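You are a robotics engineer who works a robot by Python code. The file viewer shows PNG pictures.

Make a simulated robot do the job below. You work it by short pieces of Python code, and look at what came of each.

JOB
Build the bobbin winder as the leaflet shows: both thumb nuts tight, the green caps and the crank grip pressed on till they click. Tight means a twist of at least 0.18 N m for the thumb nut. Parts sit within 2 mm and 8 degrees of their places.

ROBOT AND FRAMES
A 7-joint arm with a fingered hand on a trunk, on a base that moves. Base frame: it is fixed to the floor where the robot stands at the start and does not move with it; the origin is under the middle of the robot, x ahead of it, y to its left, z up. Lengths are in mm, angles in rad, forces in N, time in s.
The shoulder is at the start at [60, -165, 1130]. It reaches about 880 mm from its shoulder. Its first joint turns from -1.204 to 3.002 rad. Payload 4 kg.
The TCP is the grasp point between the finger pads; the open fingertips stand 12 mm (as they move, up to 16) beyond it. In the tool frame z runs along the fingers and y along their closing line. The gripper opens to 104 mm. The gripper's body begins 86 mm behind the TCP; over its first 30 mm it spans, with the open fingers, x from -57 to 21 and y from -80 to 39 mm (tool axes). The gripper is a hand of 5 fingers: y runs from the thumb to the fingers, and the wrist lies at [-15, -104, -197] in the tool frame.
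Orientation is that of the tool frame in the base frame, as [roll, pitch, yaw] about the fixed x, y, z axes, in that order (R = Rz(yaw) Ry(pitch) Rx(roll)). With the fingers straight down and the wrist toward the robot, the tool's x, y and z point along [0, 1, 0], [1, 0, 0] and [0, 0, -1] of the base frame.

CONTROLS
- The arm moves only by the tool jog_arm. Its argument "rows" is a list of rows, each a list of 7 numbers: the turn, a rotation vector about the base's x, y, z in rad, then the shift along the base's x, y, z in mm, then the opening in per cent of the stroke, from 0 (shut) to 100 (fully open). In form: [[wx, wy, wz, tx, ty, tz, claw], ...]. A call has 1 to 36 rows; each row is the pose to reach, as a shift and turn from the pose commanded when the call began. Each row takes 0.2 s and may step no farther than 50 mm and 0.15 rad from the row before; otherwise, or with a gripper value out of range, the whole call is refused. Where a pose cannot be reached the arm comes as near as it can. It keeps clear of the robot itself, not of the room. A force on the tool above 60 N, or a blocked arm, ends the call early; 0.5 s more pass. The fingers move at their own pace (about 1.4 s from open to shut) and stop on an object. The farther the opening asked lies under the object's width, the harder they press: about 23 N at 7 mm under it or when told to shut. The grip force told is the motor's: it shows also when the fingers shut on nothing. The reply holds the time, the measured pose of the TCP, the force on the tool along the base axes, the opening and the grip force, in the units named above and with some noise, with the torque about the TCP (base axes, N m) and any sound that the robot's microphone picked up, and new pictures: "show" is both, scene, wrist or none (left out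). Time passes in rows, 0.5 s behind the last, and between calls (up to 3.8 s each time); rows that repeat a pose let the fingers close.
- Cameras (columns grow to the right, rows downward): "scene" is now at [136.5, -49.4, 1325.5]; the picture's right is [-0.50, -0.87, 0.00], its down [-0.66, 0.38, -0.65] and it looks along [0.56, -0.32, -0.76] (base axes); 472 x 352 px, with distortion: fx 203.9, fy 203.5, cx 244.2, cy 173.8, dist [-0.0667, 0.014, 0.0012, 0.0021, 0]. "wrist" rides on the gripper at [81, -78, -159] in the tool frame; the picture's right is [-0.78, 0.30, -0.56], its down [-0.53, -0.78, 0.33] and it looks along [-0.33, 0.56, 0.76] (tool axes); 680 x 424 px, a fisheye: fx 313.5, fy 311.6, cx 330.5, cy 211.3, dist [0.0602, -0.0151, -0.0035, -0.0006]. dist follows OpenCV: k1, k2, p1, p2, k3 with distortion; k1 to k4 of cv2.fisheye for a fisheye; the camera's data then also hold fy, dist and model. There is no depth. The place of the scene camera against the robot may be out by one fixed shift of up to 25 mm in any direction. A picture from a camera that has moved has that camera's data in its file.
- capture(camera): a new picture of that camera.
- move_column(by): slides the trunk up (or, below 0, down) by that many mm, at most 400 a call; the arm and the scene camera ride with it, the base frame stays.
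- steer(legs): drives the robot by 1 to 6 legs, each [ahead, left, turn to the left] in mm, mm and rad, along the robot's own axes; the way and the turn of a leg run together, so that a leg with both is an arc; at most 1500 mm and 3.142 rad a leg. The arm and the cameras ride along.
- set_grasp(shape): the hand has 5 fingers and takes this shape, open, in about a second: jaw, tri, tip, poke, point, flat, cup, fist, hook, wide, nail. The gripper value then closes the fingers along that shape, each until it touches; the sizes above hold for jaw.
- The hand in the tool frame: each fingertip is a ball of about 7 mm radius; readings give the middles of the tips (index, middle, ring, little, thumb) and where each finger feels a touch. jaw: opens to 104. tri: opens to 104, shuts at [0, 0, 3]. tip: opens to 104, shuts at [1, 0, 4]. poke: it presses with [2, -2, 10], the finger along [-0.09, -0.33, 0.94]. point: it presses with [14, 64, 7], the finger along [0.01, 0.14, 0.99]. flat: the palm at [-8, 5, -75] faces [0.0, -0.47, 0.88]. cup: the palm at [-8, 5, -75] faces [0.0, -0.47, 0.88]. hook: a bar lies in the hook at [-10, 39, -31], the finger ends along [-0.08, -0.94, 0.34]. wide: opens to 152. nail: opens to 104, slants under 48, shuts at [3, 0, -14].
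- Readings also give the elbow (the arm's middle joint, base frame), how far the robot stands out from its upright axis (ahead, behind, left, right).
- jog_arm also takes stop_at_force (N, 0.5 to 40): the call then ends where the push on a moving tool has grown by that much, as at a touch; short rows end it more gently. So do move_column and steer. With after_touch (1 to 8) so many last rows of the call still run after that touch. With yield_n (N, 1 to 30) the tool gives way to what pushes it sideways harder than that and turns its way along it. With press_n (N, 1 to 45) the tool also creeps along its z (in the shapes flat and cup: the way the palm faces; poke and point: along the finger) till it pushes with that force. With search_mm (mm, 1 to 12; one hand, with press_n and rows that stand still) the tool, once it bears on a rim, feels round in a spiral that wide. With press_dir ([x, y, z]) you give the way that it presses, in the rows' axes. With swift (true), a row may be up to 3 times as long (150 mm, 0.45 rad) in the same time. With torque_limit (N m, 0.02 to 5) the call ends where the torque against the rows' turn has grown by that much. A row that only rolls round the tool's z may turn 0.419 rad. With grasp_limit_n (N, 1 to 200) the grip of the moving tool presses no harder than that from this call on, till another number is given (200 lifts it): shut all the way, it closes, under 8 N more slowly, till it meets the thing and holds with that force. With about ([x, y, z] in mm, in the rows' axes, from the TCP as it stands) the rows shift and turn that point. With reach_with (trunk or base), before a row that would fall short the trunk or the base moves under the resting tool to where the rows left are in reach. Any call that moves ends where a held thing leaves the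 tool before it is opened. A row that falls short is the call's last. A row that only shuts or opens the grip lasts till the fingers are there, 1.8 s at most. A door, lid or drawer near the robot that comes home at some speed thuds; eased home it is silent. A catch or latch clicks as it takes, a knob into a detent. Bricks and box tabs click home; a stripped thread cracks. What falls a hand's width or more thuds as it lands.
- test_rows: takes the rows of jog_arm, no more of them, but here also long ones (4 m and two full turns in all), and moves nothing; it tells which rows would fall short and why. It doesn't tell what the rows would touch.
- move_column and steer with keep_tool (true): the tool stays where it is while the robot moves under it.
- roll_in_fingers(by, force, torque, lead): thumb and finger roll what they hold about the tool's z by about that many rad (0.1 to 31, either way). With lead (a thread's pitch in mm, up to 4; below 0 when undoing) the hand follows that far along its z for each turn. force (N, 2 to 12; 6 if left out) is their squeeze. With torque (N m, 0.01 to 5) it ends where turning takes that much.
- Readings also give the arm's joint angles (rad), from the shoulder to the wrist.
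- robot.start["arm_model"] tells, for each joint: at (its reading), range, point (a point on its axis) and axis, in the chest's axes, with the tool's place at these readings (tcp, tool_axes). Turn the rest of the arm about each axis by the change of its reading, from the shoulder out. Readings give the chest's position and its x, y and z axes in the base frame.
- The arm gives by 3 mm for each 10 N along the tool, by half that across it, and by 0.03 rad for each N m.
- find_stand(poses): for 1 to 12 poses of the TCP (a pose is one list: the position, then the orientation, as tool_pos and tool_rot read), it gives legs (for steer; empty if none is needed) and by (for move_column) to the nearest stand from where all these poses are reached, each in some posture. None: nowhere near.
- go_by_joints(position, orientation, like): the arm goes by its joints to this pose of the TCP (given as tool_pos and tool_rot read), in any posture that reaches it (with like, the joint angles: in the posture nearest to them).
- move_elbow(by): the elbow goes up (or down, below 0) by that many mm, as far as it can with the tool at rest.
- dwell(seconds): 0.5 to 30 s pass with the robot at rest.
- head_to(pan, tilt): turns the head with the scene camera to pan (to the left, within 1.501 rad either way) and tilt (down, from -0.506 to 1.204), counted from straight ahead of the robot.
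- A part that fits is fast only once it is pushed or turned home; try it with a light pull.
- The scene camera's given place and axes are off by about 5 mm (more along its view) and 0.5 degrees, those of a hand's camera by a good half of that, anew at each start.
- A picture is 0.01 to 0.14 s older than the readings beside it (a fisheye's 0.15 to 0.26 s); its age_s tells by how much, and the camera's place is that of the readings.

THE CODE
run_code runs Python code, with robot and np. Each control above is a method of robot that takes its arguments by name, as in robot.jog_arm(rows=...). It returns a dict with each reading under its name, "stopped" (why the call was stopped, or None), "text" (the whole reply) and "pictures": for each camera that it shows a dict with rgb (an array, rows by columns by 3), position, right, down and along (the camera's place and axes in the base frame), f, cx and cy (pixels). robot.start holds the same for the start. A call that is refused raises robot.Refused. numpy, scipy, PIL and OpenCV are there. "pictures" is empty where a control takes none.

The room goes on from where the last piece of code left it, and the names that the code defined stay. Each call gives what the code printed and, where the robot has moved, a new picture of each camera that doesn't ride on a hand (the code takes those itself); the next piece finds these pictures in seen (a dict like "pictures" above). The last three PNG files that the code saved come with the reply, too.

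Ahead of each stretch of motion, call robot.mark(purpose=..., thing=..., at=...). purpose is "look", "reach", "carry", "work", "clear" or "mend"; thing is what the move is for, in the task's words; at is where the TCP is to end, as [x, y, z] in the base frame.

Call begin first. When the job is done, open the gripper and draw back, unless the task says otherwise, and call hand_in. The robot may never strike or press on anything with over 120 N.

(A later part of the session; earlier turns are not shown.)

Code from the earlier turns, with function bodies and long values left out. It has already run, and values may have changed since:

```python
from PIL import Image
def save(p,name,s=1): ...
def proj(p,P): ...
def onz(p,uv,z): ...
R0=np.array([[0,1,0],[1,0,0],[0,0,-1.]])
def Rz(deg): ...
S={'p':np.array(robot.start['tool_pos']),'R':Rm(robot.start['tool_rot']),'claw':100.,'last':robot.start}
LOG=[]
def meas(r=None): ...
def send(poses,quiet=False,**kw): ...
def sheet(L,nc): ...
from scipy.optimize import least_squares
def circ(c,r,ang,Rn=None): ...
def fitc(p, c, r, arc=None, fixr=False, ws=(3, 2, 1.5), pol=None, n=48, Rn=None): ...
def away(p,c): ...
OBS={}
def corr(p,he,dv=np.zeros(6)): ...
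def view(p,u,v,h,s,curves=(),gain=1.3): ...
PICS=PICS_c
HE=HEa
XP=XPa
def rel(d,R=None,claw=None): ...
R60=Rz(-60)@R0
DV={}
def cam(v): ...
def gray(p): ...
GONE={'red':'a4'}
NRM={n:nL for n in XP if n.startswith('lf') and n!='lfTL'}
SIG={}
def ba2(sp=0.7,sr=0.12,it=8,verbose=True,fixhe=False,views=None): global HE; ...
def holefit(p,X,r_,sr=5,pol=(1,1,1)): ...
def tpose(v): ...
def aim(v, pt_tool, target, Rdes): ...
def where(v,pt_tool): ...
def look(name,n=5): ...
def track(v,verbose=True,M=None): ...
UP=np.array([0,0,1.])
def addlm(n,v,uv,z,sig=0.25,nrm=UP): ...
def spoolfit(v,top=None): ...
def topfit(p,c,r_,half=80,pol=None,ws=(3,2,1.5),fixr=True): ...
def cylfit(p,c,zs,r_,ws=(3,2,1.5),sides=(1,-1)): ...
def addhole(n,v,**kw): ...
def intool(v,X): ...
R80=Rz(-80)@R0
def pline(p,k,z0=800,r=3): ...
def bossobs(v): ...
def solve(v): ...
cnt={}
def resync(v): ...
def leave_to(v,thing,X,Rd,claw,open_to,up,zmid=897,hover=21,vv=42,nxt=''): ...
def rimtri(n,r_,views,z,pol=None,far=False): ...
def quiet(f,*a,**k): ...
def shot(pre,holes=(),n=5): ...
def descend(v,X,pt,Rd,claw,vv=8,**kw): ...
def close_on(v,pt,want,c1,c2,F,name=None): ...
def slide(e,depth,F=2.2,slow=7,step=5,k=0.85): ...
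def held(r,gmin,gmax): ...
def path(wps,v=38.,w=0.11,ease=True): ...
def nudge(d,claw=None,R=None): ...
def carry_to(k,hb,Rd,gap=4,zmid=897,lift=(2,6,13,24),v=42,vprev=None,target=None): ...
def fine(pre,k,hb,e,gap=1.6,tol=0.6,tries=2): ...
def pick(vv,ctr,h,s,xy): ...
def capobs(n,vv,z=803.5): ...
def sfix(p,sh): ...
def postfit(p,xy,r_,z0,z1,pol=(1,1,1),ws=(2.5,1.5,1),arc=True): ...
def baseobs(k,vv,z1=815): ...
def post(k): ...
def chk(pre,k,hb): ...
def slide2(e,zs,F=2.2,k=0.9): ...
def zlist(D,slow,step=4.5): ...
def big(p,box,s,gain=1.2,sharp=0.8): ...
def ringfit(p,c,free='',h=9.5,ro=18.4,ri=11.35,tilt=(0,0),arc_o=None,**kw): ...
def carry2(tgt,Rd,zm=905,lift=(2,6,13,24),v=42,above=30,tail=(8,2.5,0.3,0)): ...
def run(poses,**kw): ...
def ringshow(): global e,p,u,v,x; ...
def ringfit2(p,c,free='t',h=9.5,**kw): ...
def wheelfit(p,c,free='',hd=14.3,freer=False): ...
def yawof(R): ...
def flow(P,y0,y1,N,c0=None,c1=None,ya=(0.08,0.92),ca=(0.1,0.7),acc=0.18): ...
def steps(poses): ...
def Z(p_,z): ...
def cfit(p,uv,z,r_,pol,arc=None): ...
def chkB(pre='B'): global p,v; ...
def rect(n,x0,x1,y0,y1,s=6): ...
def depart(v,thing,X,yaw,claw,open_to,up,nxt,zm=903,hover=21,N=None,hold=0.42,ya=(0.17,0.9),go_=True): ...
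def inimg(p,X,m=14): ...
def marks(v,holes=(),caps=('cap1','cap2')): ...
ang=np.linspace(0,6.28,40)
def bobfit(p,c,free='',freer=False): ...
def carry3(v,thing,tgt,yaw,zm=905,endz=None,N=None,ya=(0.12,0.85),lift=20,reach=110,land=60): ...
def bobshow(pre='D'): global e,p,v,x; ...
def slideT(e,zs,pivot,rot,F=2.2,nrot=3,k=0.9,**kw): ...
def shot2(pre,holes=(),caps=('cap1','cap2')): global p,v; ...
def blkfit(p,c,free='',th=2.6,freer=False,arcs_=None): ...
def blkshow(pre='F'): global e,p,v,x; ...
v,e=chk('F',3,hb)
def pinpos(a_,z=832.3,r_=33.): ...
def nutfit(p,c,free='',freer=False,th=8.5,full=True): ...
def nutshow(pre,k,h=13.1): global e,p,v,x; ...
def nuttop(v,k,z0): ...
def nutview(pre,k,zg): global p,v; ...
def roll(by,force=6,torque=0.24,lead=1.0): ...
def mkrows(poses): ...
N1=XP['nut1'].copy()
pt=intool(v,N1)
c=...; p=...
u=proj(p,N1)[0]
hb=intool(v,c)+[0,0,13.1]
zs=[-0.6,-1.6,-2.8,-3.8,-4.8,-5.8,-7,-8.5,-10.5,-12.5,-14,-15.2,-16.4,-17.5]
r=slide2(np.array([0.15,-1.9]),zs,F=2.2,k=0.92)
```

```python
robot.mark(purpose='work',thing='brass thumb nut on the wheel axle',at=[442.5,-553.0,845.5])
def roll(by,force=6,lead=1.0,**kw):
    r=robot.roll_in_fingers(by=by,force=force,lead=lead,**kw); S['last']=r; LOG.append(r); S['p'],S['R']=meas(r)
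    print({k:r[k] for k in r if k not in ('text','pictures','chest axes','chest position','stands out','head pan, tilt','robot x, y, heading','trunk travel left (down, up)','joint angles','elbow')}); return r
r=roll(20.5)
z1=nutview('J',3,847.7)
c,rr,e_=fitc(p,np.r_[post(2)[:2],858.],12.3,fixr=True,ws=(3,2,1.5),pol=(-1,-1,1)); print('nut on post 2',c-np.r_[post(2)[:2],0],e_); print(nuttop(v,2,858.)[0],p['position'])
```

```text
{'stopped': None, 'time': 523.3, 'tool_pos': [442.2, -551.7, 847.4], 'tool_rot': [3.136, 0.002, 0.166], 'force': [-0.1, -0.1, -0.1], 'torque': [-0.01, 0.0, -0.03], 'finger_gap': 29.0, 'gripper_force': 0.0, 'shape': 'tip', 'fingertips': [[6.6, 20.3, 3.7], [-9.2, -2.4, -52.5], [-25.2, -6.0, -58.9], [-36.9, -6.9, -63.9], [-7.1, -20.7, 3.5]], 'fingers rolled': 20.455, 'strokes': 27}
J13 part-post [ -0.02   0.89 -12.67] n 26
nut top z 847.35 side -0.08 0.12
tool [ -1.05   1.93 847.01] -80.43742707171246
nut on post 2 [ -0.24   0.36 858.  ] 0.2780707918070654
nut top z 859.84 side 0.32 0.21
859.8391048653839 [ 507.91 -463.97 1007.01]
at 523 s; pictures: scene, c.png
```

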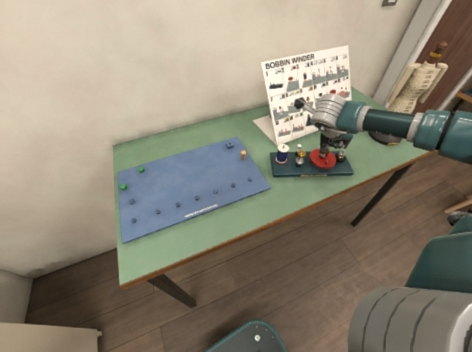

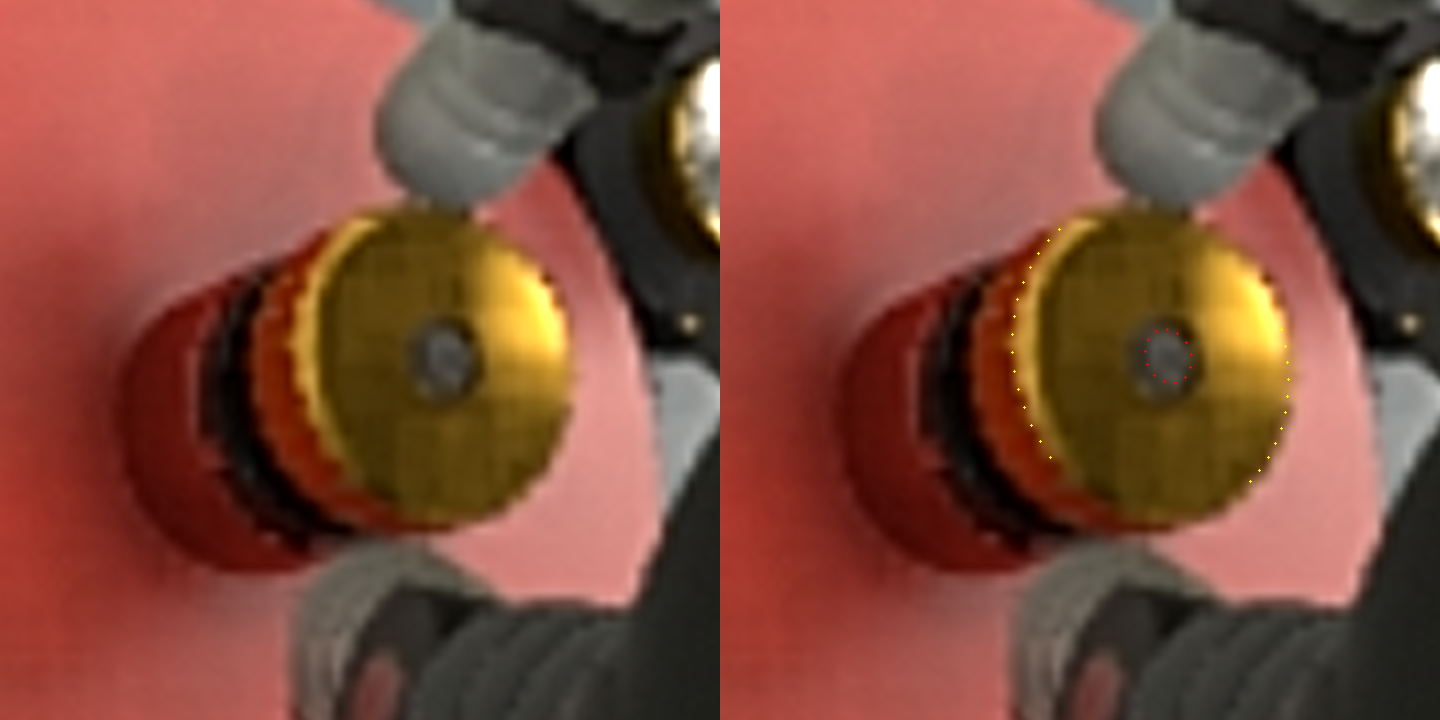

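```python
r=roll(6.5)
z1=nutview('J',3,846.7)
```

```text
{'stopped': None, 'time': 552.0, 'tool_pos': [439.3, -549.7, 845.8], 'tool_rot': [3.14, -0.003, -1.626], 'force': [0.4, 0.4, 0.3], 'mean force': [0.68, 1.83, 0.1], 'torque': [0.01, 0.01, 0.03], 'finger_gap': 30.7, 'gripper_force': 0.0, 'shape': 'tip', 'fingertips': [[-0.6, 22.3, 3.6], [-9.0, -4.4, -48.5], [-25.0, -6.8, -55.7], [-37.3, -8.2, -62.6], [-0.2, -23.4, 3.1]], 'fingers rolled': 6.51, 'strokes': 9}
J14 part-post [ -3.78   3.23 -14.11] n 0
code34:16: RuntimeWarning: invalid value encountered in divide
  ang=arcs(arc,max(30,int(r_*5))); e,nr,b=edgepts(p,*cc(x,j),ang,min(w,max(1,r_*0.5)),pol); E.append((ang,e,nr,np.sqrt(np.clip(b/np.median(b),0,1.2))))
Traceback (most recent call last):
  File "code174", line 15, in nutview
    v,e=chk(pre,k,hb); p=cam(v); z,cv=nuttop(v,k,zg); print('tool',tpose(v)[0]-np.r_[post(k)[:2],0],yawof(tpose(v)[1]))
                                      ~~~~~~^^^^^^^^
  File "code174", line 9, in nuttop
    d,e_,cv=f(z0); a=np.radians(away(p,post(k))); dv=np.array([np.cos(a),np.sin(a)]); cp=p['position']-np.r_[post(k)[:2],z0]
            ~^^^^
  File "code174", line 7, in f
    x,e_,cv=fitpart(p,c,[(-0.6,12.6,[(a+110,a+200)],(-1,-1,0)),(0,12.2,[(a-70,a-5)],(-1,-1,1))],free='',ws=(4,2.5,1.5,1))
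            ~~~~~~~^^^^^^^^^^^^^^^^^^^^^^^^^^^^^^^^^^^^^^^^^^^^^^^^^^^^^^^^^^^^^^^^^^^^^^^^^^^^^^^^^^^^^^^^^^^^^^^^^^^^^^
  File "code34", line 23, in fitpart
    s=least_squares(f,x[m],loss='cauchy',f_scale=0.3,x_scale='jac'); x[m]=s.x
ValueError: Residuals are not finite in the initial point.
at 552 s; pictures: scene
```

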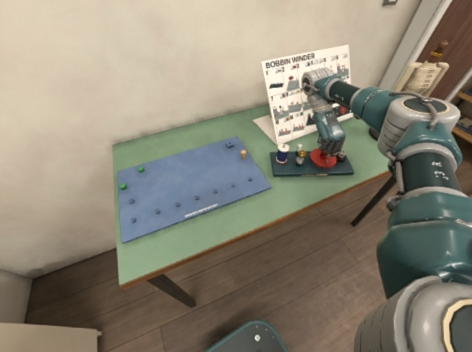

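```python
v='J14'; p=cam(v); print(S['last']['joint angles'],S['last']['elbow'],DV.get(v))
cvs=[(proj(p,circ([508.9,-496.6,846.5],6.7,ang)),'red'),(proj(p,circ([*post(3)[:2],817.1],45,np.linspace(0,6.28,90))),'cyan'),(proj(p,np.array([pinpos(a_) for a_ in (144,152,160)])),'cyan'),(proj(p,circ([*post(3)[:2],846.7],12.5,ang)),'blue'),(proj(p,circ([*post(4)[:2],834.3],10.4,ang)),'blue'),(proj(p,circ([*post(2)[:2],858],12.5,ang)),'blue')]
Image.fromarray(view(p,310,270,150,3,cvs,gain=1.3)).save('w.png')
u=proj(p,np.r_[post(3)[:2],846.7])[0]
Image.fromarray(np.hstack([view(p,u[0],u[1],50,7,[],gain=1.4),view(p,u[0],u[1],50,7,cvs,gain=1.4)])).save('c.png')
```

```text
[1.428, 1.068, -1.639, 0.869, -1.602, 2.014, -0.159] [238.1, -453.5, 1104.3] None
at 552 s; pictures: w.png, c.png
```

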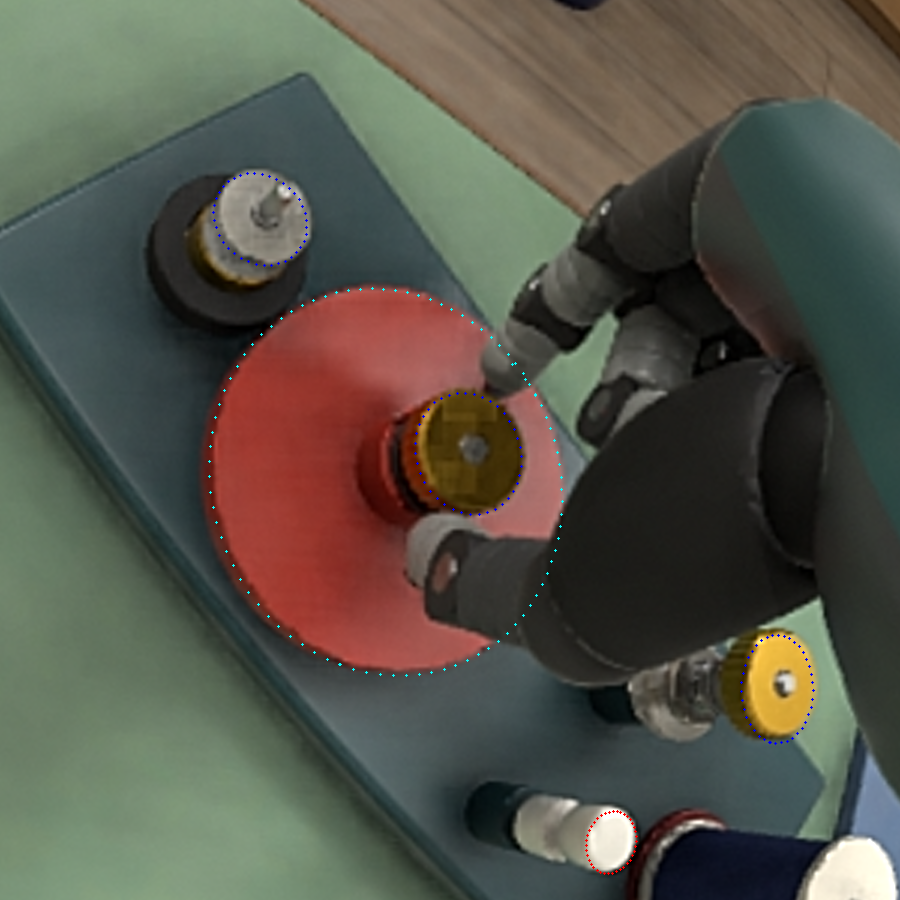

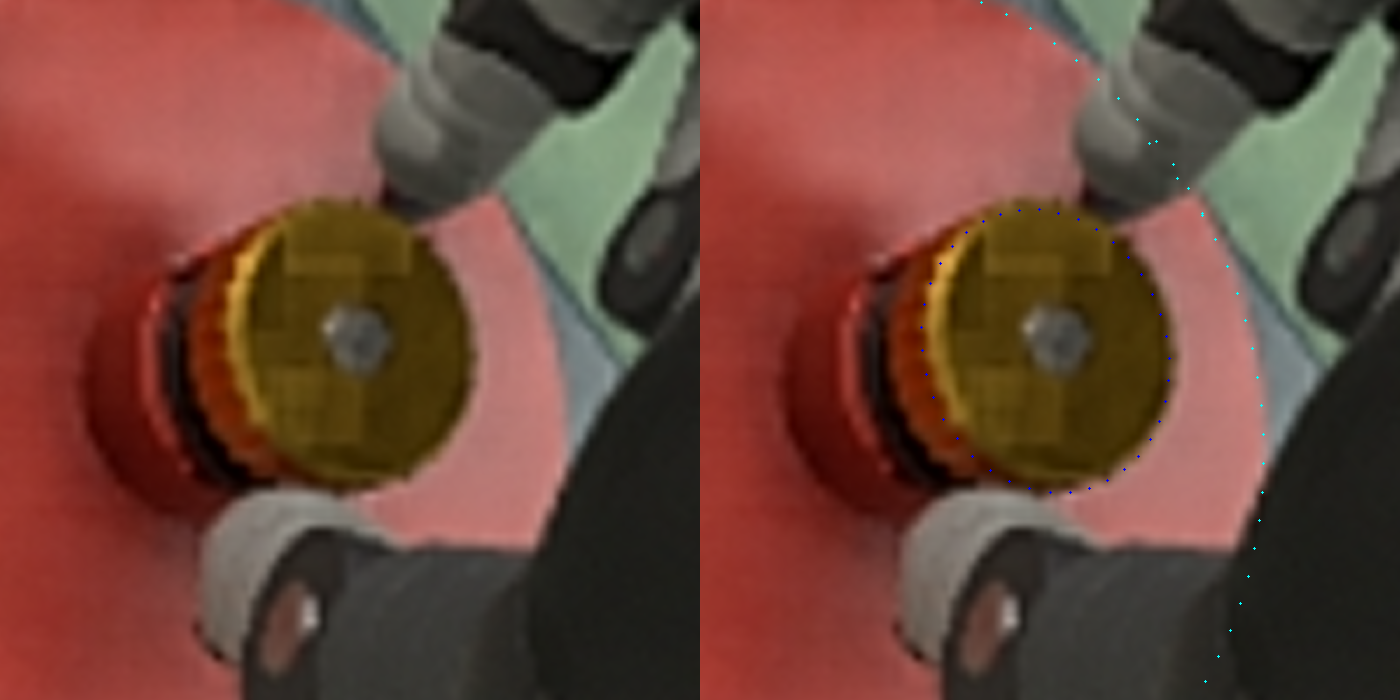

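```python
def addc(n,v,X,r_,pol,arc=None,ws=(3,2,1.5,1),sig=0.25):
    p=cam(v); c,rr,e=fitc(p,np.array(X,float),r_,arc=arc,fixr=True,ws=ws,pol=pol); print(n,v,np.round(c-X,2),round(e,2))
    if e<0.35:
        XP.setdefault(n,np.array(X,float)); OBS.setdefault(n,{})[v]=proj(p,c)[0]; SIG[n]=sig; NRM.setdefault(n,UP)
    return c
def pose_from(v,L,prior=1.0):
    # translation-only fix of a picture from a few circles of known place
    d=DV.get(v,np.zeros(6)).copy(); DV[v]=d; obs=[]
    p=cam(v)
    for X,r_,pol,arc in L:
        c,rr,e=fitc(p,np.array(X,float),r_,arc=arc,fixr=True,ws=(3,2,1.5,1),pol=pol); obs.append((np.array(X,float),proj(p,c)[0])); print(np.round(c-X,2),round(e,2))
    def f(y):
        q=corr(PICS[v],HE,y); return np.concatenate([(proj(q,X)[0]-uv)/0.4 for X,uv in obs]+[y[:3]/prior,y[3:]/0.004])
    s=least_squares(f,d); DV[v]=s.x; print(np.round(s.x,3),np.round(s.fun[:2*len(obs)]*0.4,1)); return cam(v)
p=pose_from(v,[([508.9,-496.6,846.5],6.2,(-1,-1,-1),None),([*post(4)[:2],834.3],10.4,(-1,-1,-1),[(away(p,post(4)),80)]),([*post(2)[:2],858.],12.2,(-1,-1,1),[(away(p,post(2)),80)])])
u0=proj(corr(PICS[v],HE,np.zeros(6)),np.r_[post(3)[:2],846.7])[0]
pb=onz(p,u0-50+np.array([400,203])/7,817.1)[0]-post(3); print(np.hypot(*pb[:2]),np.degrees(np.arctan2(pb[1],pb[0])))
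cvs=[(proj(p,np.array([pinpos(a_) for a_ in (144,152,160)])),'cyan'),(proj(p,np.array([pinpos(a_,817.1) for a_ in (144,152,160)])),'white'),(proj(p,circ([*post(3)[:2],846.7],12.5,ang)),'blue')]
Image.fromarray(np.hstack([view(p,u0[0]+10,u0[1]-18,25,14,[],gain=1.6),view(p,u0[0]+10,u0[1]-18,25,14,cvs,gain=1.6)])).save('c.png')
print(intool(v,np.r_[post(3)[:2],846.7]),tpose(v)[0])
c,rr,e=fitc(p,np.r_[post(3)[:2],846.7],12.2,arc=[(away(p,post(3))-35,45),(away(p,post(3))+100,25)],fixr=True,ws=(3,2,1.5,1),pol=(1,1,1)); print(c-post(3),e,intool(v,c))
```

```text
[-0.53 -0.22  0.  ] 0.18
[-1.41  0.38  0.  ] 0.15
[-1.79  0.62  0.  ] 0.13
[ 0.66  0.07 -0.06 -0.   -0.    0.  ] [ 0.7 -0.7 -0.3 -0.1 -0.4  0.9]
32.74678191961858 152.42948936473366
[ 3.88 -1.71 -1.44] [ 440.84 -550.01  845.25]
[-0.07  0.2  -1.97] 0.21067348156201748 [ 3.69 -1.63 -1.44]
at 552 s; pictures: c.png
```

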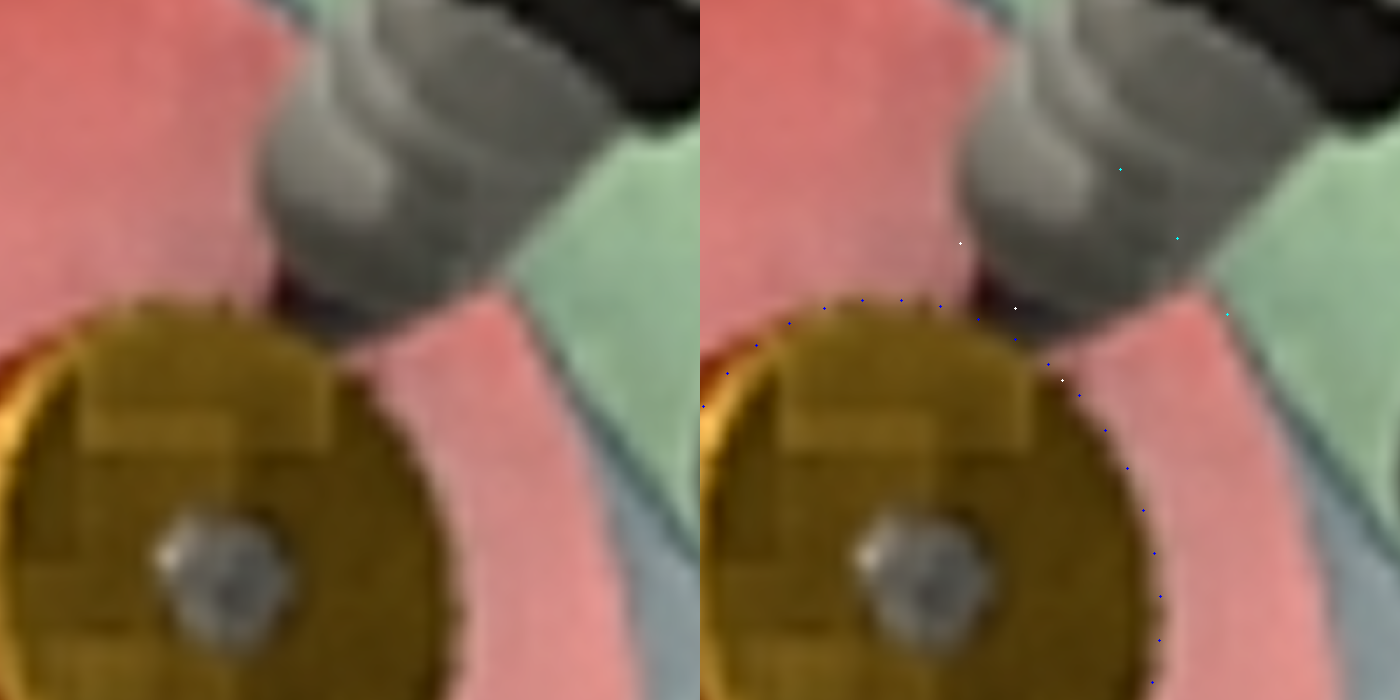

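```python
robot.mark(purpose='reach',thing='brass thumb nut on the wheel axle',at=[443.5,-553.8,844.2])
NT3=np.r_[post(3)[:2],846.7]; pt=(intool(v,c)+intool(v,NT3))/2; t_,R_=tpose(v)
d=R_@(pt-np.array([0.0,1.6,-2.6])); print(d); Pg=S['p']+d
send([(S['p']+d*[.5,.5,0]+[0,0,4],S['R'],36.),(Pg+[0,0,11],S['R'],42.),(Pg+[0,0,12],S['R'],48.)],quiet=True)
r=robot.set_grasp(shape='tri'); S['last']=r; S['claw']=100.; print(r['fingertips'],r['force'])
r=send([(Pg+[0,0,z],S['R'],float(cl)) for z,cl in ((11,80),(9,62),(6,46),(3,36),(0.6,35),(0,35))]); print(r['fingertips'])
cnt['J']+=1; v='J%d'%cnt['J']; look(v); p=cam(v)
def pose3(v):
    p=cam(v); return pose_from(v,[([508.9,-496.6,846.5],6.2,(-1,-1,-1),None),([*post(4)[:2],834.3],10.4,(-1,-1,-1),[(away(p,post(4)),80)]),([*post(2)[:2],858.],12.2,(-1,-1,1),[(away(p,post(2)),80)])])
p=pose3(v)
c,rr,e=fitc(p,NT3,12.2,arc=[(away(p,post(3))-35,35),(away(p,post(3))+100,15)],fixr=True,ws=(3,2,1.5,1),pol=(1,1,1)); print(c-post(3),e,intool(v,c),intool(v,NT3))
u=proj(p,NT3)[0]; Image.fromarray(view(p,u[0],u[1],60,7,[(proj(p,circ(c,12.2,ang)),'blue')],gain=1.4)).save('c.png')
```

```text
[ 3.06 -3.97 -1.15]
[[8.6, 57.9, 3.0], [-8.9, 56.9, 3.5], [-25.8, -7.8, -54.6], [-37.3, -8.2, -62.6], [-0.1, -58.9, 0.9]] [-0.5, -0.4, 0.3]
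t=556.5 pos=[ 442.9 -554.3  844.8] cmd-err=[ 0.54 -0.63  0.15] rotErr=[0. 0. 0.] F=[0.3, 0.5, -1.1] T=[-0.01, -0.05, 0.02] gap=37.1 gf=0.1 stop=None | joints allow a turn about the tool's z of: [3.142, -2.967]
[[7.9, 25.2, 3.8], [-9.1, 25.2, 4.0], [-25.8, -7.8, -54.6], [-37.3, -8.2, -62.6], [-0.4, -25.9, 2.5]]
[-0.44 -0.8   0.  ] 0.18
[-1.02  0.07  0.  ] 0.14
[-1.45 -0.12  0.  ] 0.06
[ 0.56  0.15  0.24  0.   -0.    0.  ] [ 0.6 -0.6 -0.3 -0.1 -0.3  0.8]
[-0.18  0.18 -1.97] 0.2972224542423498 [ 0.04  1.17 -1.56] [ 0.22  0.98 -1.56]
at 556 s; pictures: scene, c.png
```

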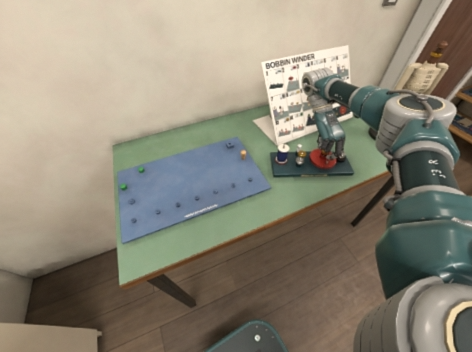

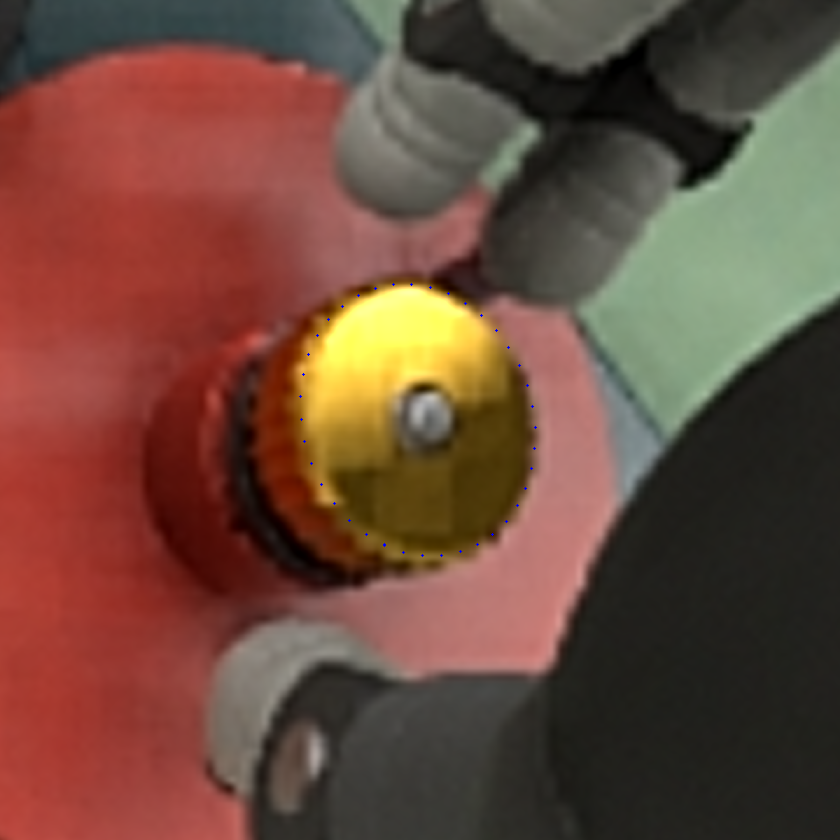

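```python
r=close_on(v,np.array([0.1,1.1,-1.56]),np.array([0.0,2.3,-2.8]),30,5,22); print(r.get('touch'))
T0=np.array(r['torque']); print(r.get('mean force'))
```

```text
t=558.0 pos=[ 443.3 -554.9  845.1] cmd-err=[-0.25 -1.07  1.68] rotErr=[-0.06  0.   -0.06] F=[0.9, -0.9, 0.0] T=[0.03, 0.03, -0.01] gap=19.2 gf=21.9 stop=None | mean force: [1.27, -0.71, 0.0] | touch: [[7.8, 11.6, 2.9], [-8.1, 10.4, 3.2], -, -, [0.3, -11.0, 1.7]] | joints allow a turn about the tool's z of: [3.142, -2.967]
[[8.9, 15.0, 3.2], [-10.2, 15.8, 3.4], [-24.6, -6.7, -62.3], [-36.2, -7.2, -66.4], [1.2, -16.6, 1.8]]
[[7.8, 11.6, 2.9], [-8.1, 10.4, 3.2], None, None, [0.3, -11.0, 1.7]]
[1.27, -0.71, 0.0]
at 558 s; pictures: scene
```

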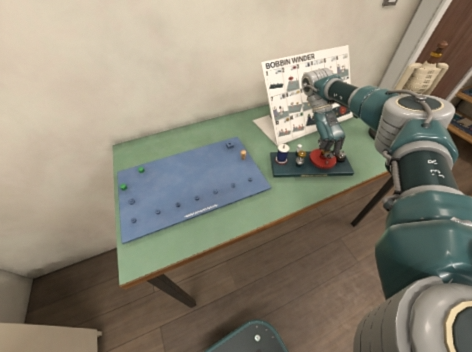

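```python
def twist(n=30,step=0.03,lim=0.24,piv=np.array([0,1.3,0.])):
    P0=S['p'].copy(); R_=S['R'].copy(); ax=P0+R_@piv; poses=[]
    for i in range(1,n+1):
        a_=step*i; Rn=Rz(-np.degrees(a_))@R_; poses.append((ax-Rn@piv+[0,0,-a_/6.283],Rn,S['claw']))
    y0=yawof(meas(S['last'])[1]); r=send(poses,torque_limit=lim); y1=yawof(meas(r)[1])
    print('turned',round((y0-y1+180)%360-180,1),'deg; torque',r['torque'],'force',r['force'],r['fingertips'],{k:r[k] for k in r if 'sound' in k or 'torque' in k}); return r
robot.mark(purpose='work',thing='brass thumb nut on the wheel axle',at=[443.5,-554.0,844.0])
r=twist(); print(r['text'])
```

```text
t=564.5 pos=[ 441.9 -557.5  842.9] cmd-err=[0. 0. 0.] rotErr=[0. 0. 0.] F=[-1.6, -2.3, 1.6] T=[-0.01, 0.04, 0.27] gap=18.6 gf=22.0 stop=stopped in row 21: the torque grew by the amount asked; the commanded pose is now the measured one | touch: [[5.8, 10.9, 3.3], [-7.9, 13.7, 2.7], -, -, [1.0, -9.5, 2.0]] | joints allow a turn about the tool's z of: [2.443, -3.491] | stopped in row 21: the torque grew by the amount asked; the commanded pose is now the measured one
turned 32.9 deg; torque [-0.01, 0.04, 0.27] force [-1.6, -2.3, 1.6] [[9.5, 14.9, 2.9], [-10.1, 17.0, 3.1], [-24.5, -5.9, -65.5], [-37.3, -5.2, -69.4], [-0.7, -14.3, 2.7]] {'torque': [-0.01, 0.04, 0.27]}
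time: 564.5
tool_pos: [441.9, -557.5, 842.9]
tool_rot: [3.133, -0.006, -2.201]
force: [-1.6, -2.3, 1.6]
torque: [-0.01, 0.04, 0.27]
finger_gap: 18.6
gripper_force: 22.0
shape: tri
fingertips: [[9.5, 14.9, 2.9], [-10.1, 17.0, 3.1], [-24.5, -5.9, -65.5], [-37.3, -5.2, -69.4], [-0.7, -14.3, 2.7]]
touch: [[5.8, 10.9, 3.3], [-7.9, 13.7, 2.7], -, -, [1.0, -9.5, 2.0]]
joint angles: [1.412, 0.955, -1.676, 0.454, -1.325, 2.03, 0.133]
elbow: [270.0, -432.3, 1101.1]
joints allow a turn about the tool's z of: [2.443, -3.491]
trunk travel left (down, up): [-631.0, 279.0]
robot x, y, heading: [0.6, -0.4, -0.003]
stands out: [600.0, 240.0, 240.0, 666.0]
chest position: [3.0, -4.2, 1135.8]
chest axes: [[1.0, 0.0003, -0.0022], [-0.0003, 1.0, 0.0046], [0.0022, -0.0046, 1.0]]
head pan, tilt: [-0.522, 0.867]
stopped in row 21: the torque grew by the amount asked; the commanded pose is now the measured one
at 564 s; pictures: scene
```

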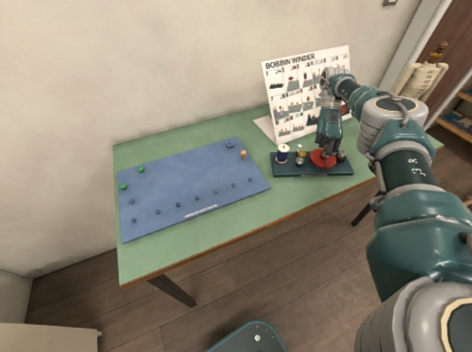

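```python
NT2=np.r_[post(2)[:2],858.0]; R185=Rz(-185)@R0
print(robot.test_rows(rows=mkrows([(np.array([450,-530,885.]),Rz(-205)@R0,50),(NT2+[0,0,-2.5],R185,50),(NT2+[0,0,-2.5],Rz(-245)@R0,50)]))['text'].split('\n')[0])
robot.mark(purpose='clear',thing='brass thumb nut on the wheel axle',at=[442.5,-554.0,865.0])
r=send([rel([0,0,0],claw=35.)])
cnt['J']+=1; v='J%d'%cnt['J']; look(v); p=cam(v)
cvs=[(proj(p,circ([508.9,-496.6,846.5],6.7,ang)),'red'),(proj(p,circ([*post(3)[:2],817.1],45,np.linspace(0,6.28,90))),'cyan'),(proj(p,np.array([pinpos(a_) for a_ in (144,152,160)])),'cyan'),(proj(p,circ([*post(3)[:2],846.7],12.5,ang)),'blue'),(proj(p,circ([*post(4)[:2],834.3],10.4,ang)),'blue'),(proj(p,circ([*post(2)[:2],858],12.5,ang)),'blue')]
Image.fromarray(view(p,310,270,150,3,cvs,gain=1.3)).save('w.png')
```

```text
every row is in reach
t=566.1 pos=[ 442.3 -557.2  842.7] cmd-err=[ 0.4  0.3 -0.2] rotErr=[ 0.13 -0.31 -0.34] F=[-0.1, 0.1, -0.7] T=[0.02, 0.03, -0.04] gap=34.9 gf=0.1 stop=None | mean force: [-0.46, -0.92, 0.27] | joints allow a turn about the tool's z of: [2.443, -3.491]
at 566 s; pictures: scene, w.png
```

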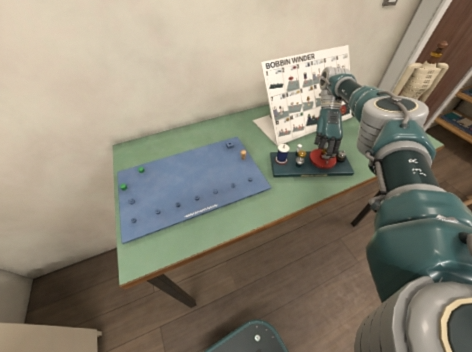

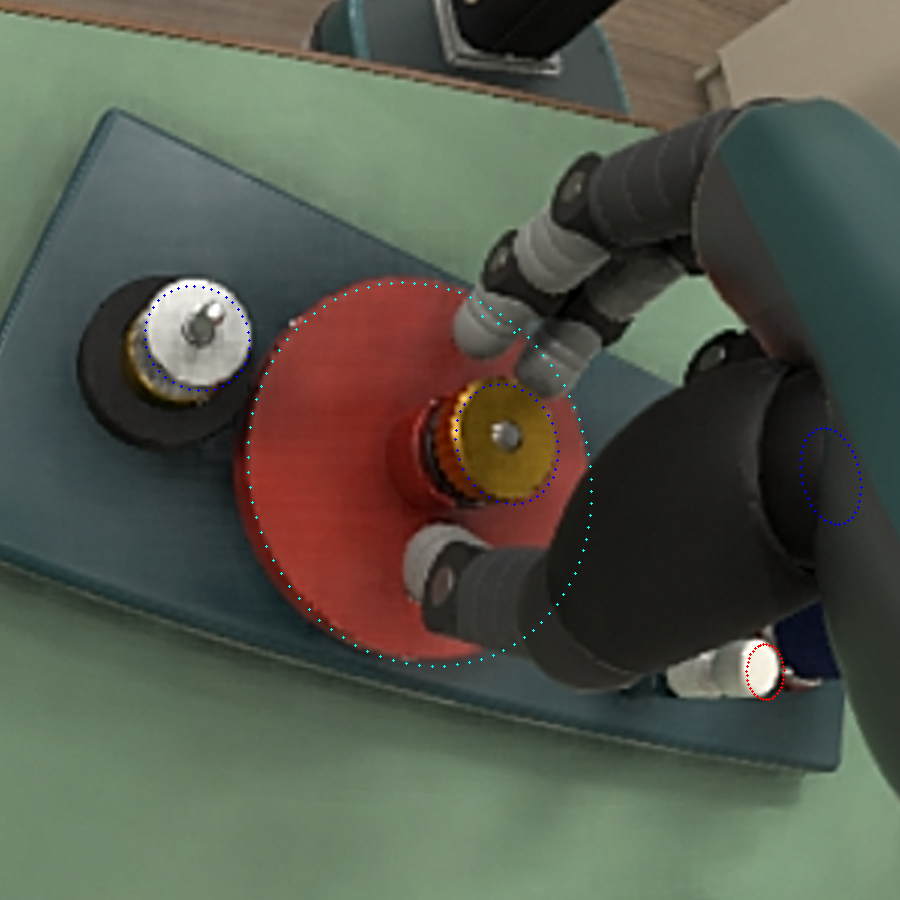

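```python
p=pose_from(v,[([508.9,-496.6,846.5],6.2,(-1,-1,-1),None),([*post(4)[:2],834.3],10.4,(-1,-1,-1),[(away(p,post(4)),80)]),(NT3,12.2,(1,-1,1),[(away(p,post(3))-30,40),(away(p,post(3))+90,20)])],prior=1.5)
resync(v); P0=S['p'].copy(); tgt=NT2+[0,0,19]-R185@np.array([0,2.0,0]); dn=(tgt-P0)*[1,1,0]; dn/=np.linalg.norm(dn); print(P0)
robot.mark(purpose='reach',thing='brass thumb nut on the tension post',at=[469.0,-467.0,855.5])
poses=flow([P0,P0+[0,0,14],P0+[0,0,24]+dn*2,Z(P0+dn*25,879),Z(tgt-dn*20,883),tgt],yawof(S['R'])-360,-185,10,ya=(0.2,0.95),acc=0.3); poses.append(poses[-1]); print(steps(poses))
r=run(poses)
cnt['K']=11; v='K11'; look(v); track(v,verbose=False); OBS['sock'].pop(v,None); p=cam(v)
def poseK(v):
    p=cam(v); return pose_from(v,[([508.9,-496.6,846.5],6.2,(-1,-1,-1),None),(NT3,12.2,(1,-1,1),[(away(p,post(3)),80)]),(NT2,12.2,(-1,-1,1),[(away(p,post(2))-25,45),(away(p,post(2))+100,15)])],prior=1.5)
p=poseK(v); print(intool(v,NT2),[n for n in OBS if v in OBS[n]])
cvs=[(proj(p,circ([508.9,-496.6,846.5],6.7,ang)),'red'),(proj(p,np.array([pinpos(a_) for a_ in (144,152,160)])),'cyan'),(proj(p,circ(NT3,12.5,ang)),'blue'),(proj(p,circ([*post(4)[:2],834.3],10.4,ang)),'blue'),(proj(p,circ(NT2,12.5,ang)),'blue')]
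Image.fromarray(view(p,280,240,170,3,cvs,gain=1.3)).save('w.png')
```

```text
[-1.78 -1.41  0.  ] 0.18
[-1.41  0.31  0.  ] 0.07
[-1.13  0.25  0.  ] 0.23
[ 0.87 -0.87  0.63  0.   -0.    0.  ] [ 0.4  0.   0.1  0.1 -0.5 -0.1]
[ 443.98 -557.26  843.28]
(np.float64(17.40445402497629), np.float64(0.08100477951974319))
t=568.6 pos=[ 468.2 -465.4  877.8] cmd-err=[-1.36  1.85  0.8 ] rotErr=[-0.07 -0.09 -0.28] F=[0.3, 0.6, 0.2] T=[0.01, 0.0, 0.01] gap=34.9 gf=0.1 stop=None | joints allow a turn about the tool's z of: [2.793, -3.142]
[-0.7   0.42  0.  ] 0.52
[-1.84  1.22  0.  ] 0.16
[-0.93  0.77  0.  ] 0.2
[ 0.81 -0.51 -0.18  0.   -0.    0.01] [ 0.4 -0.4 -0.6  0.2  0.2  0.2]
[ 0.79  1.13 19.42] []
at 569 s; pictures: scene, w.png
```

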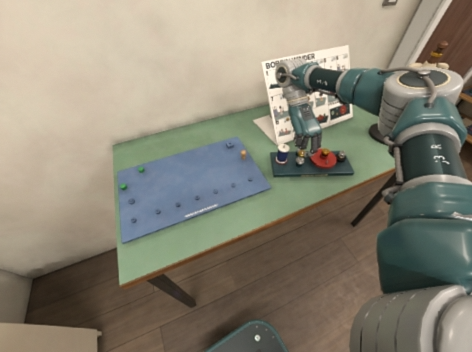

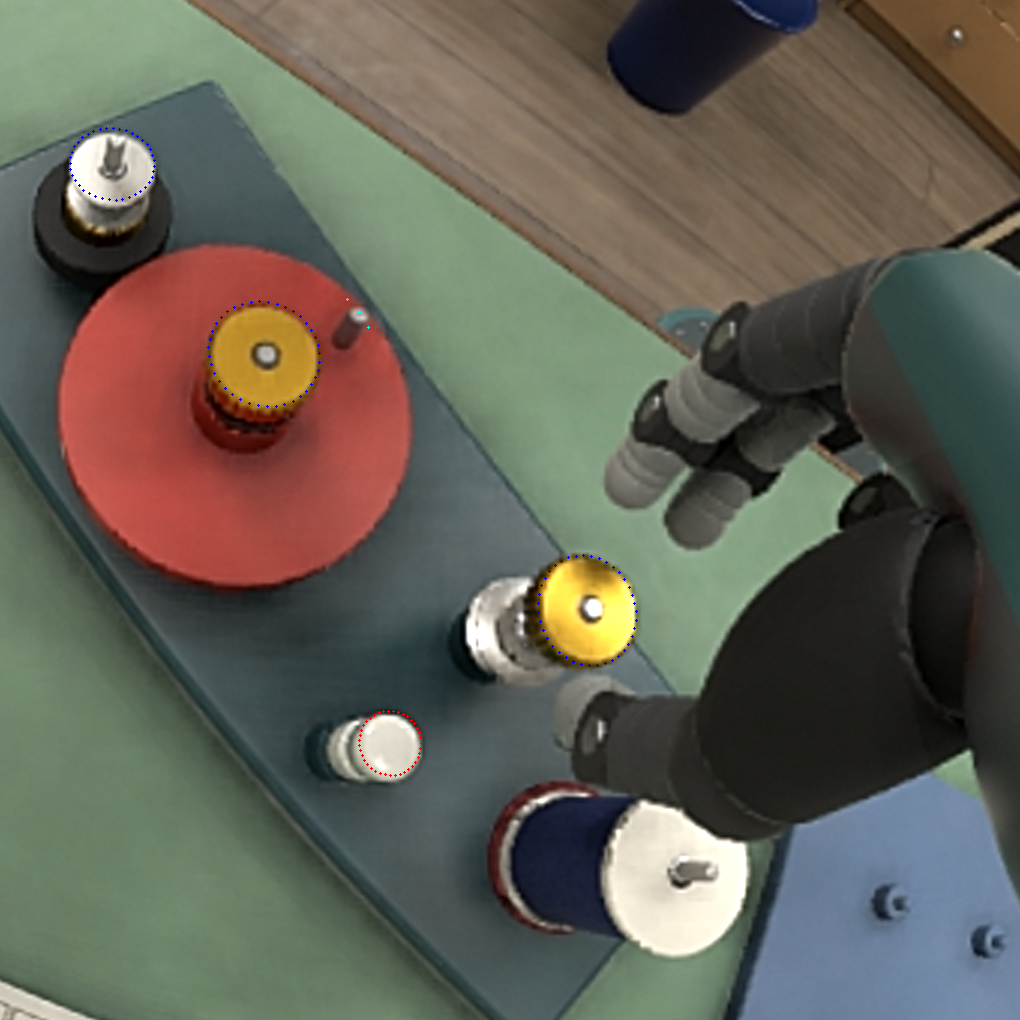

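```python
t_,R_=tpose(v); d=R_@(intool(v,NT2)-np.array([0.0,2.0,-2.7])); print(d)
r=send([rel(d*np.array([a_,a_,b_])) for a_,b_ in ((.5,.15),(1,.45),(1,.75),(1,.94),(1,1))],stop_at_force=4)
v='K12'; cnt['K']=12; look(v); p=poseK(v); pt=intool(v,NT2); print(pt,r['fingertips'])
u=proj(p,NT2)[0]; Image.fromarray(view(p,u[0],u[1],60,7,[(proj(p,circ(NT2,12.2,ang)),'blue')],gain=1.4)).save('c.png')
```

```text
[  0.89  -0.89 -22.11]
t=570.2 pos=[ 469.  -467.2  855.5] cmd-err=[-1.44  0.94  0.61] rotErr=[-0.05  0.04 -0.28] F=[-1.1, -0.3, 0.3] T=[-0.03, -0.01, 0.01] gap=34.9 gf=0.0 stop=None | joints allow a turn about the tool's z of: [2.793, -3.142]
[-0.6  -0.04  0.  ] 0.52
[-2.27 -0.01  0.  ] 0.2
[-1.11  0.42  0.  ] 0.33
[ 0.42  0.26 -1.51  0.   -0.    0.01] [ 0.2 -0.4 -0.5  0.3  0.2  0.1]
[ 0.79  2.29 -4.12] [[9.5, 25.2, 3.7], [-8.3, 25.7, 3.8], [-25.5, -6.1, -54.8], [-35.7, -8.0, -62.1], [-0.3, -25.6, 3.2]]
at 570 s; pictures: scene, c.png
```

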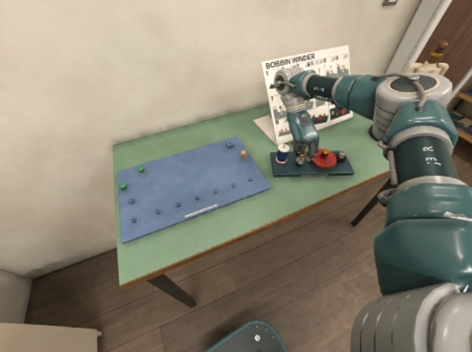

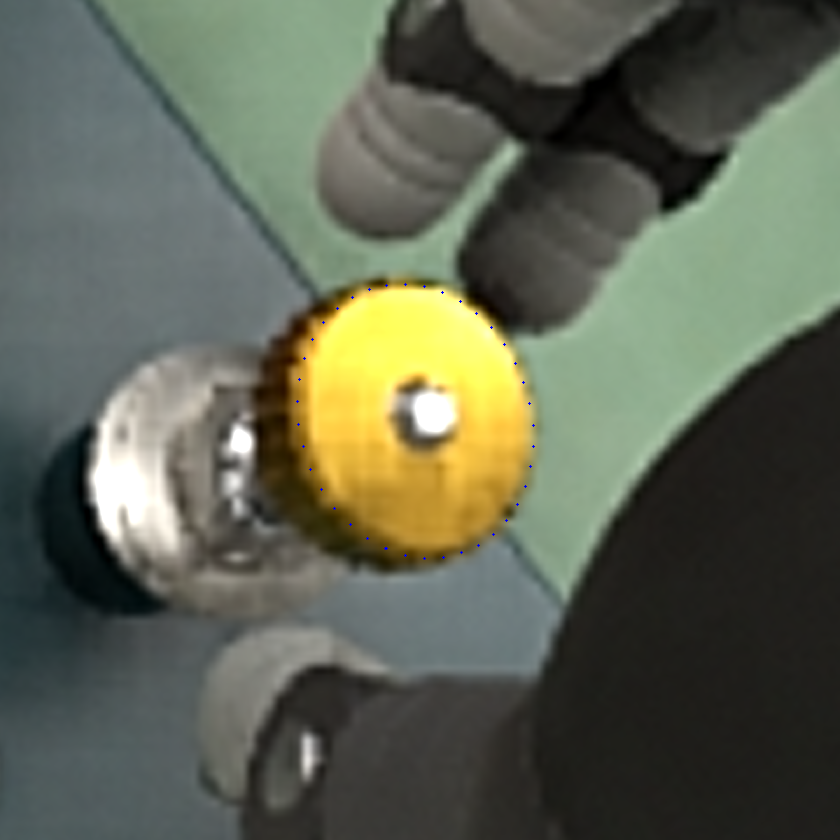

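```python
r=close_on(v,np.array([0.9,2.15,-3.6]),np.array([0.0,2.3,-3.0]),30,5,22); print(r.get('touch'),r.get('mean force'))
if r['gripper_force']>17 and np.linalg.norm(r.get('mean force',r['force']))<5:
    robot.mark(purpose='work',thing='brass thumb nut on the tension post',at=[469.0,-467.0,855.0])
    r=twist(n=34)
```

```text
t=571.7 pos=[ 467.7 -470.   856.4] cmd-err=[-2.81 -0.95  0.91] rotErr=[-0.18 -0.08 -0.28] F=[-0.3, -1.1, 0.5] T=[-0.01, 0.01, 0.06] gap=22.4 gf=16.5 stop=None | mean force: [-0.85, -0.28, 0.16] | touch: [[4.6, 12.2, 2.9], [-8.2, 14.6, 3.2], -, -, [0.5, -8.6, 1.3]] | joints allow a turn about the tool's z of: [2.793, -3.142]
[[7.5, 15.1, 3.5], [-9.1, 19.7, 4.0], [-25.6, -7.3, -57.8], [-35.7, -7.9, -64.4], [-0.7, -15.6, 1.9]]
[[4.6, 12.2, 2.9], [-8.2, 14.6, 3.2], None, None, [0.5, -8.6, 1.3]] [-0.85, -0.28, 0.16]
at 572 s; pictures: scene
```

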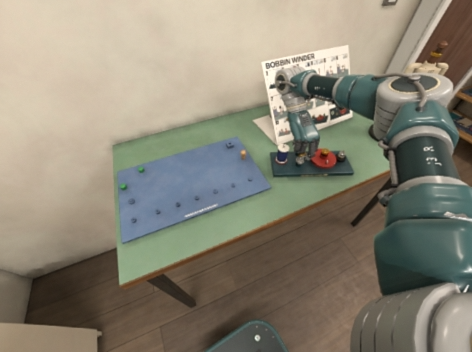

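```python
robot.mark(purpose='work',thing='brass thumb nut on the tension post',at=[469.0,-468.0,855.0])
r=twist(n=34,lim=0.21,piv=np.array([-1.4,2.4,0.])); print(r['joint angles'])
```

```text
t=577.2 pos=[ 466.9 -470.3  855.6] cmd-err=[0. 0. 0.] rotErr=[0. 0. 0.] F=[0.9, -1.5, 0.2] T=[0.01, 0.01, 0.24] gap=18.2 gf=21.9 stop=stopped in row 16: the torque grew by the amount asked; the commanded pose is now the measured one | touch: [[6.3, 11.8, 3.5], [-7.0, 13.3, 3.7], -, -, [0.7, -9.7, 1.9]] | joints allow a turn about the tool's z of: [2.269, -3.665] | stopped in row 16: the torque grew by the amount asked; the commanded pose is now the measured one
turned 25.3 deg; torque [0.01, 0.01, 0.24] force [0.9, -1.5, 0.2] [[10.3, 13.4, 2.6], [-11.1, 18.6, 4.4], [-24.6, -4.9, -65.5], [-36.8, -5.9, -71.1], [-1.3, -13.5, 2.2]] {'torque': [0.01, 0.01, 0.24]}
[1.58, 1.009, -1.897, 0.899, -1.124, 1.922, 0.414]
at 577 s; pictures: scene
```

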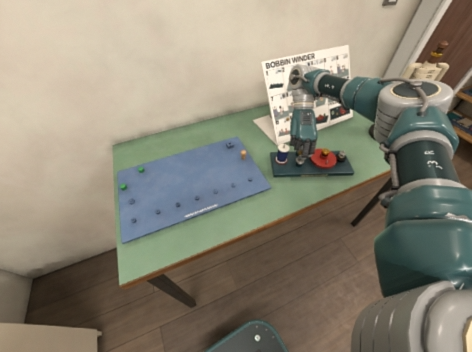

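```python
cr=robot.capture(camera='wrist'); print([k for k in cr], cr.get('torque'))
G=XP['gripT']; names=[]
for n in PICS:
    if 'tv' not in PICS[n]: continue
    q=cam(n); d=q['position']-G; uv=proj(q,G)[0]
    if 20<uv[0]<660 and 20<uv[1]<410 and np.linalg.norm(d)<290: names.append((n,round(np.linalg.norm(d)),round(np.degrees(np.arctan2(np.hypot(*d[:2]),d[2]))),round(np.degrees(np.arctan2(d[1],d[0]))),uv.round().tolist()))
print(G,names)
```

```text
['stopped', 'text', 'taken', 'pictures'] None
[ 597.27 -321.96  827.19] [('b1', 260, 11, -179, [99.0, 267.0]), ('b2', 236, 12, -136, [114.0, 256.0]), ('b3', 215, 13, -136, [106.0, 253.0]), ('b4', 215, 13, -137, [107.0, 252.0]), ('d1', 266, 10, -177, [103.0, 272.0]), ('d2', 189, 14, -178, [91.0, 249.0]), ('e1', 250, 41, 46, [370.0, 357.0]), ('e2', 228, 46, 44, [397.0, 363.0]), ('e3', 228, 46, 46, [398.0, 357.0]), ('g1', 259, 53, 106, [339.0, 114.0]), ('g2', 244, 57, 106, [359.0, 99.0]), ('g3', 247, 57, 106, [357.0, 100.0]), ('u11', 216, 44, 115, [283.0, 126.0]), ('u12', 203, 48, 115, [295.0, 107.0]), ('u13', 203, 48, 115, [298.0, 106.0]), ('A11', 231, 44, 116, [381.0, 396.0]), ('A12', 218, 48, 116, [406.0, 397.0]), ('A13', 217, 48, 117, [410.0, 395.0])]
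at 577 s; pictures: none, as the robot has not moved
```

```python
L=[]; CEN={}
for n in ('b3','d2','g2','u12','A11','A12','E11','E12'):
    q=cam(n); u=proj(q,G-[0,0,15])[0].round(); CEN[n]=u
    cv=[(proj(q,np.array([np.r_[G[:2],z] for z in (790.5,800,810,820,830)])),'red')]
    L.append(view(q,u[0],u[1],30,6,cv,gain=1.5))
Image.fromarray(sheet(L,4)).save('c.png')
L=[]
for n,k in (('I12','cap1'),('I12','cap2'),('y12','cap1'),('y12','cap2'),('A11','cap2'),('G12','cap2')):
    q=cam(n); X=XP[k]; u=proj(q,X-[0,0,6])[0]; d=q['position']-X; print(n,k,X,np.degrees(np.arctan2(np.hypot(*d[:2]),d[2])),np.linalg.norm(d))
    a=away(q,X); an=np.radians(np.linspace(a+90,a+270,9))
    L.append(view(q,u[0],u[1],22,9,[(proj(q,circ(np.r_[X[:2],790.5],8.8,an)),'white'),(proj(q,circ(X,8.8,ang[::2])),'red')],gain=1.9))
Image.fromarray(sheet(L,3)).save('w.png')
```

```text
I12 cap1 [680.01  81.54 804.87] 23.684402139275743 170.6532949429668
I12 cap2 [725.69  13.73 804.94] 43.861936119019774 216.64795112535833
y12 cap1 [680.01  81.54 804.87] 27.14082259538363 175.08169524277628
y12 cap2 [725.69  13.73 804.94] 29.890118022117793 179.622130878211
A11 cap2 [725.69  13.73 804.94] 55.416616792362554 334.7278568969555
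G12 cap2 [725.69  13.73 804.94] 12.419369802783462 161.53458368644493
at 577 s; pictures: c.png, w.png
```

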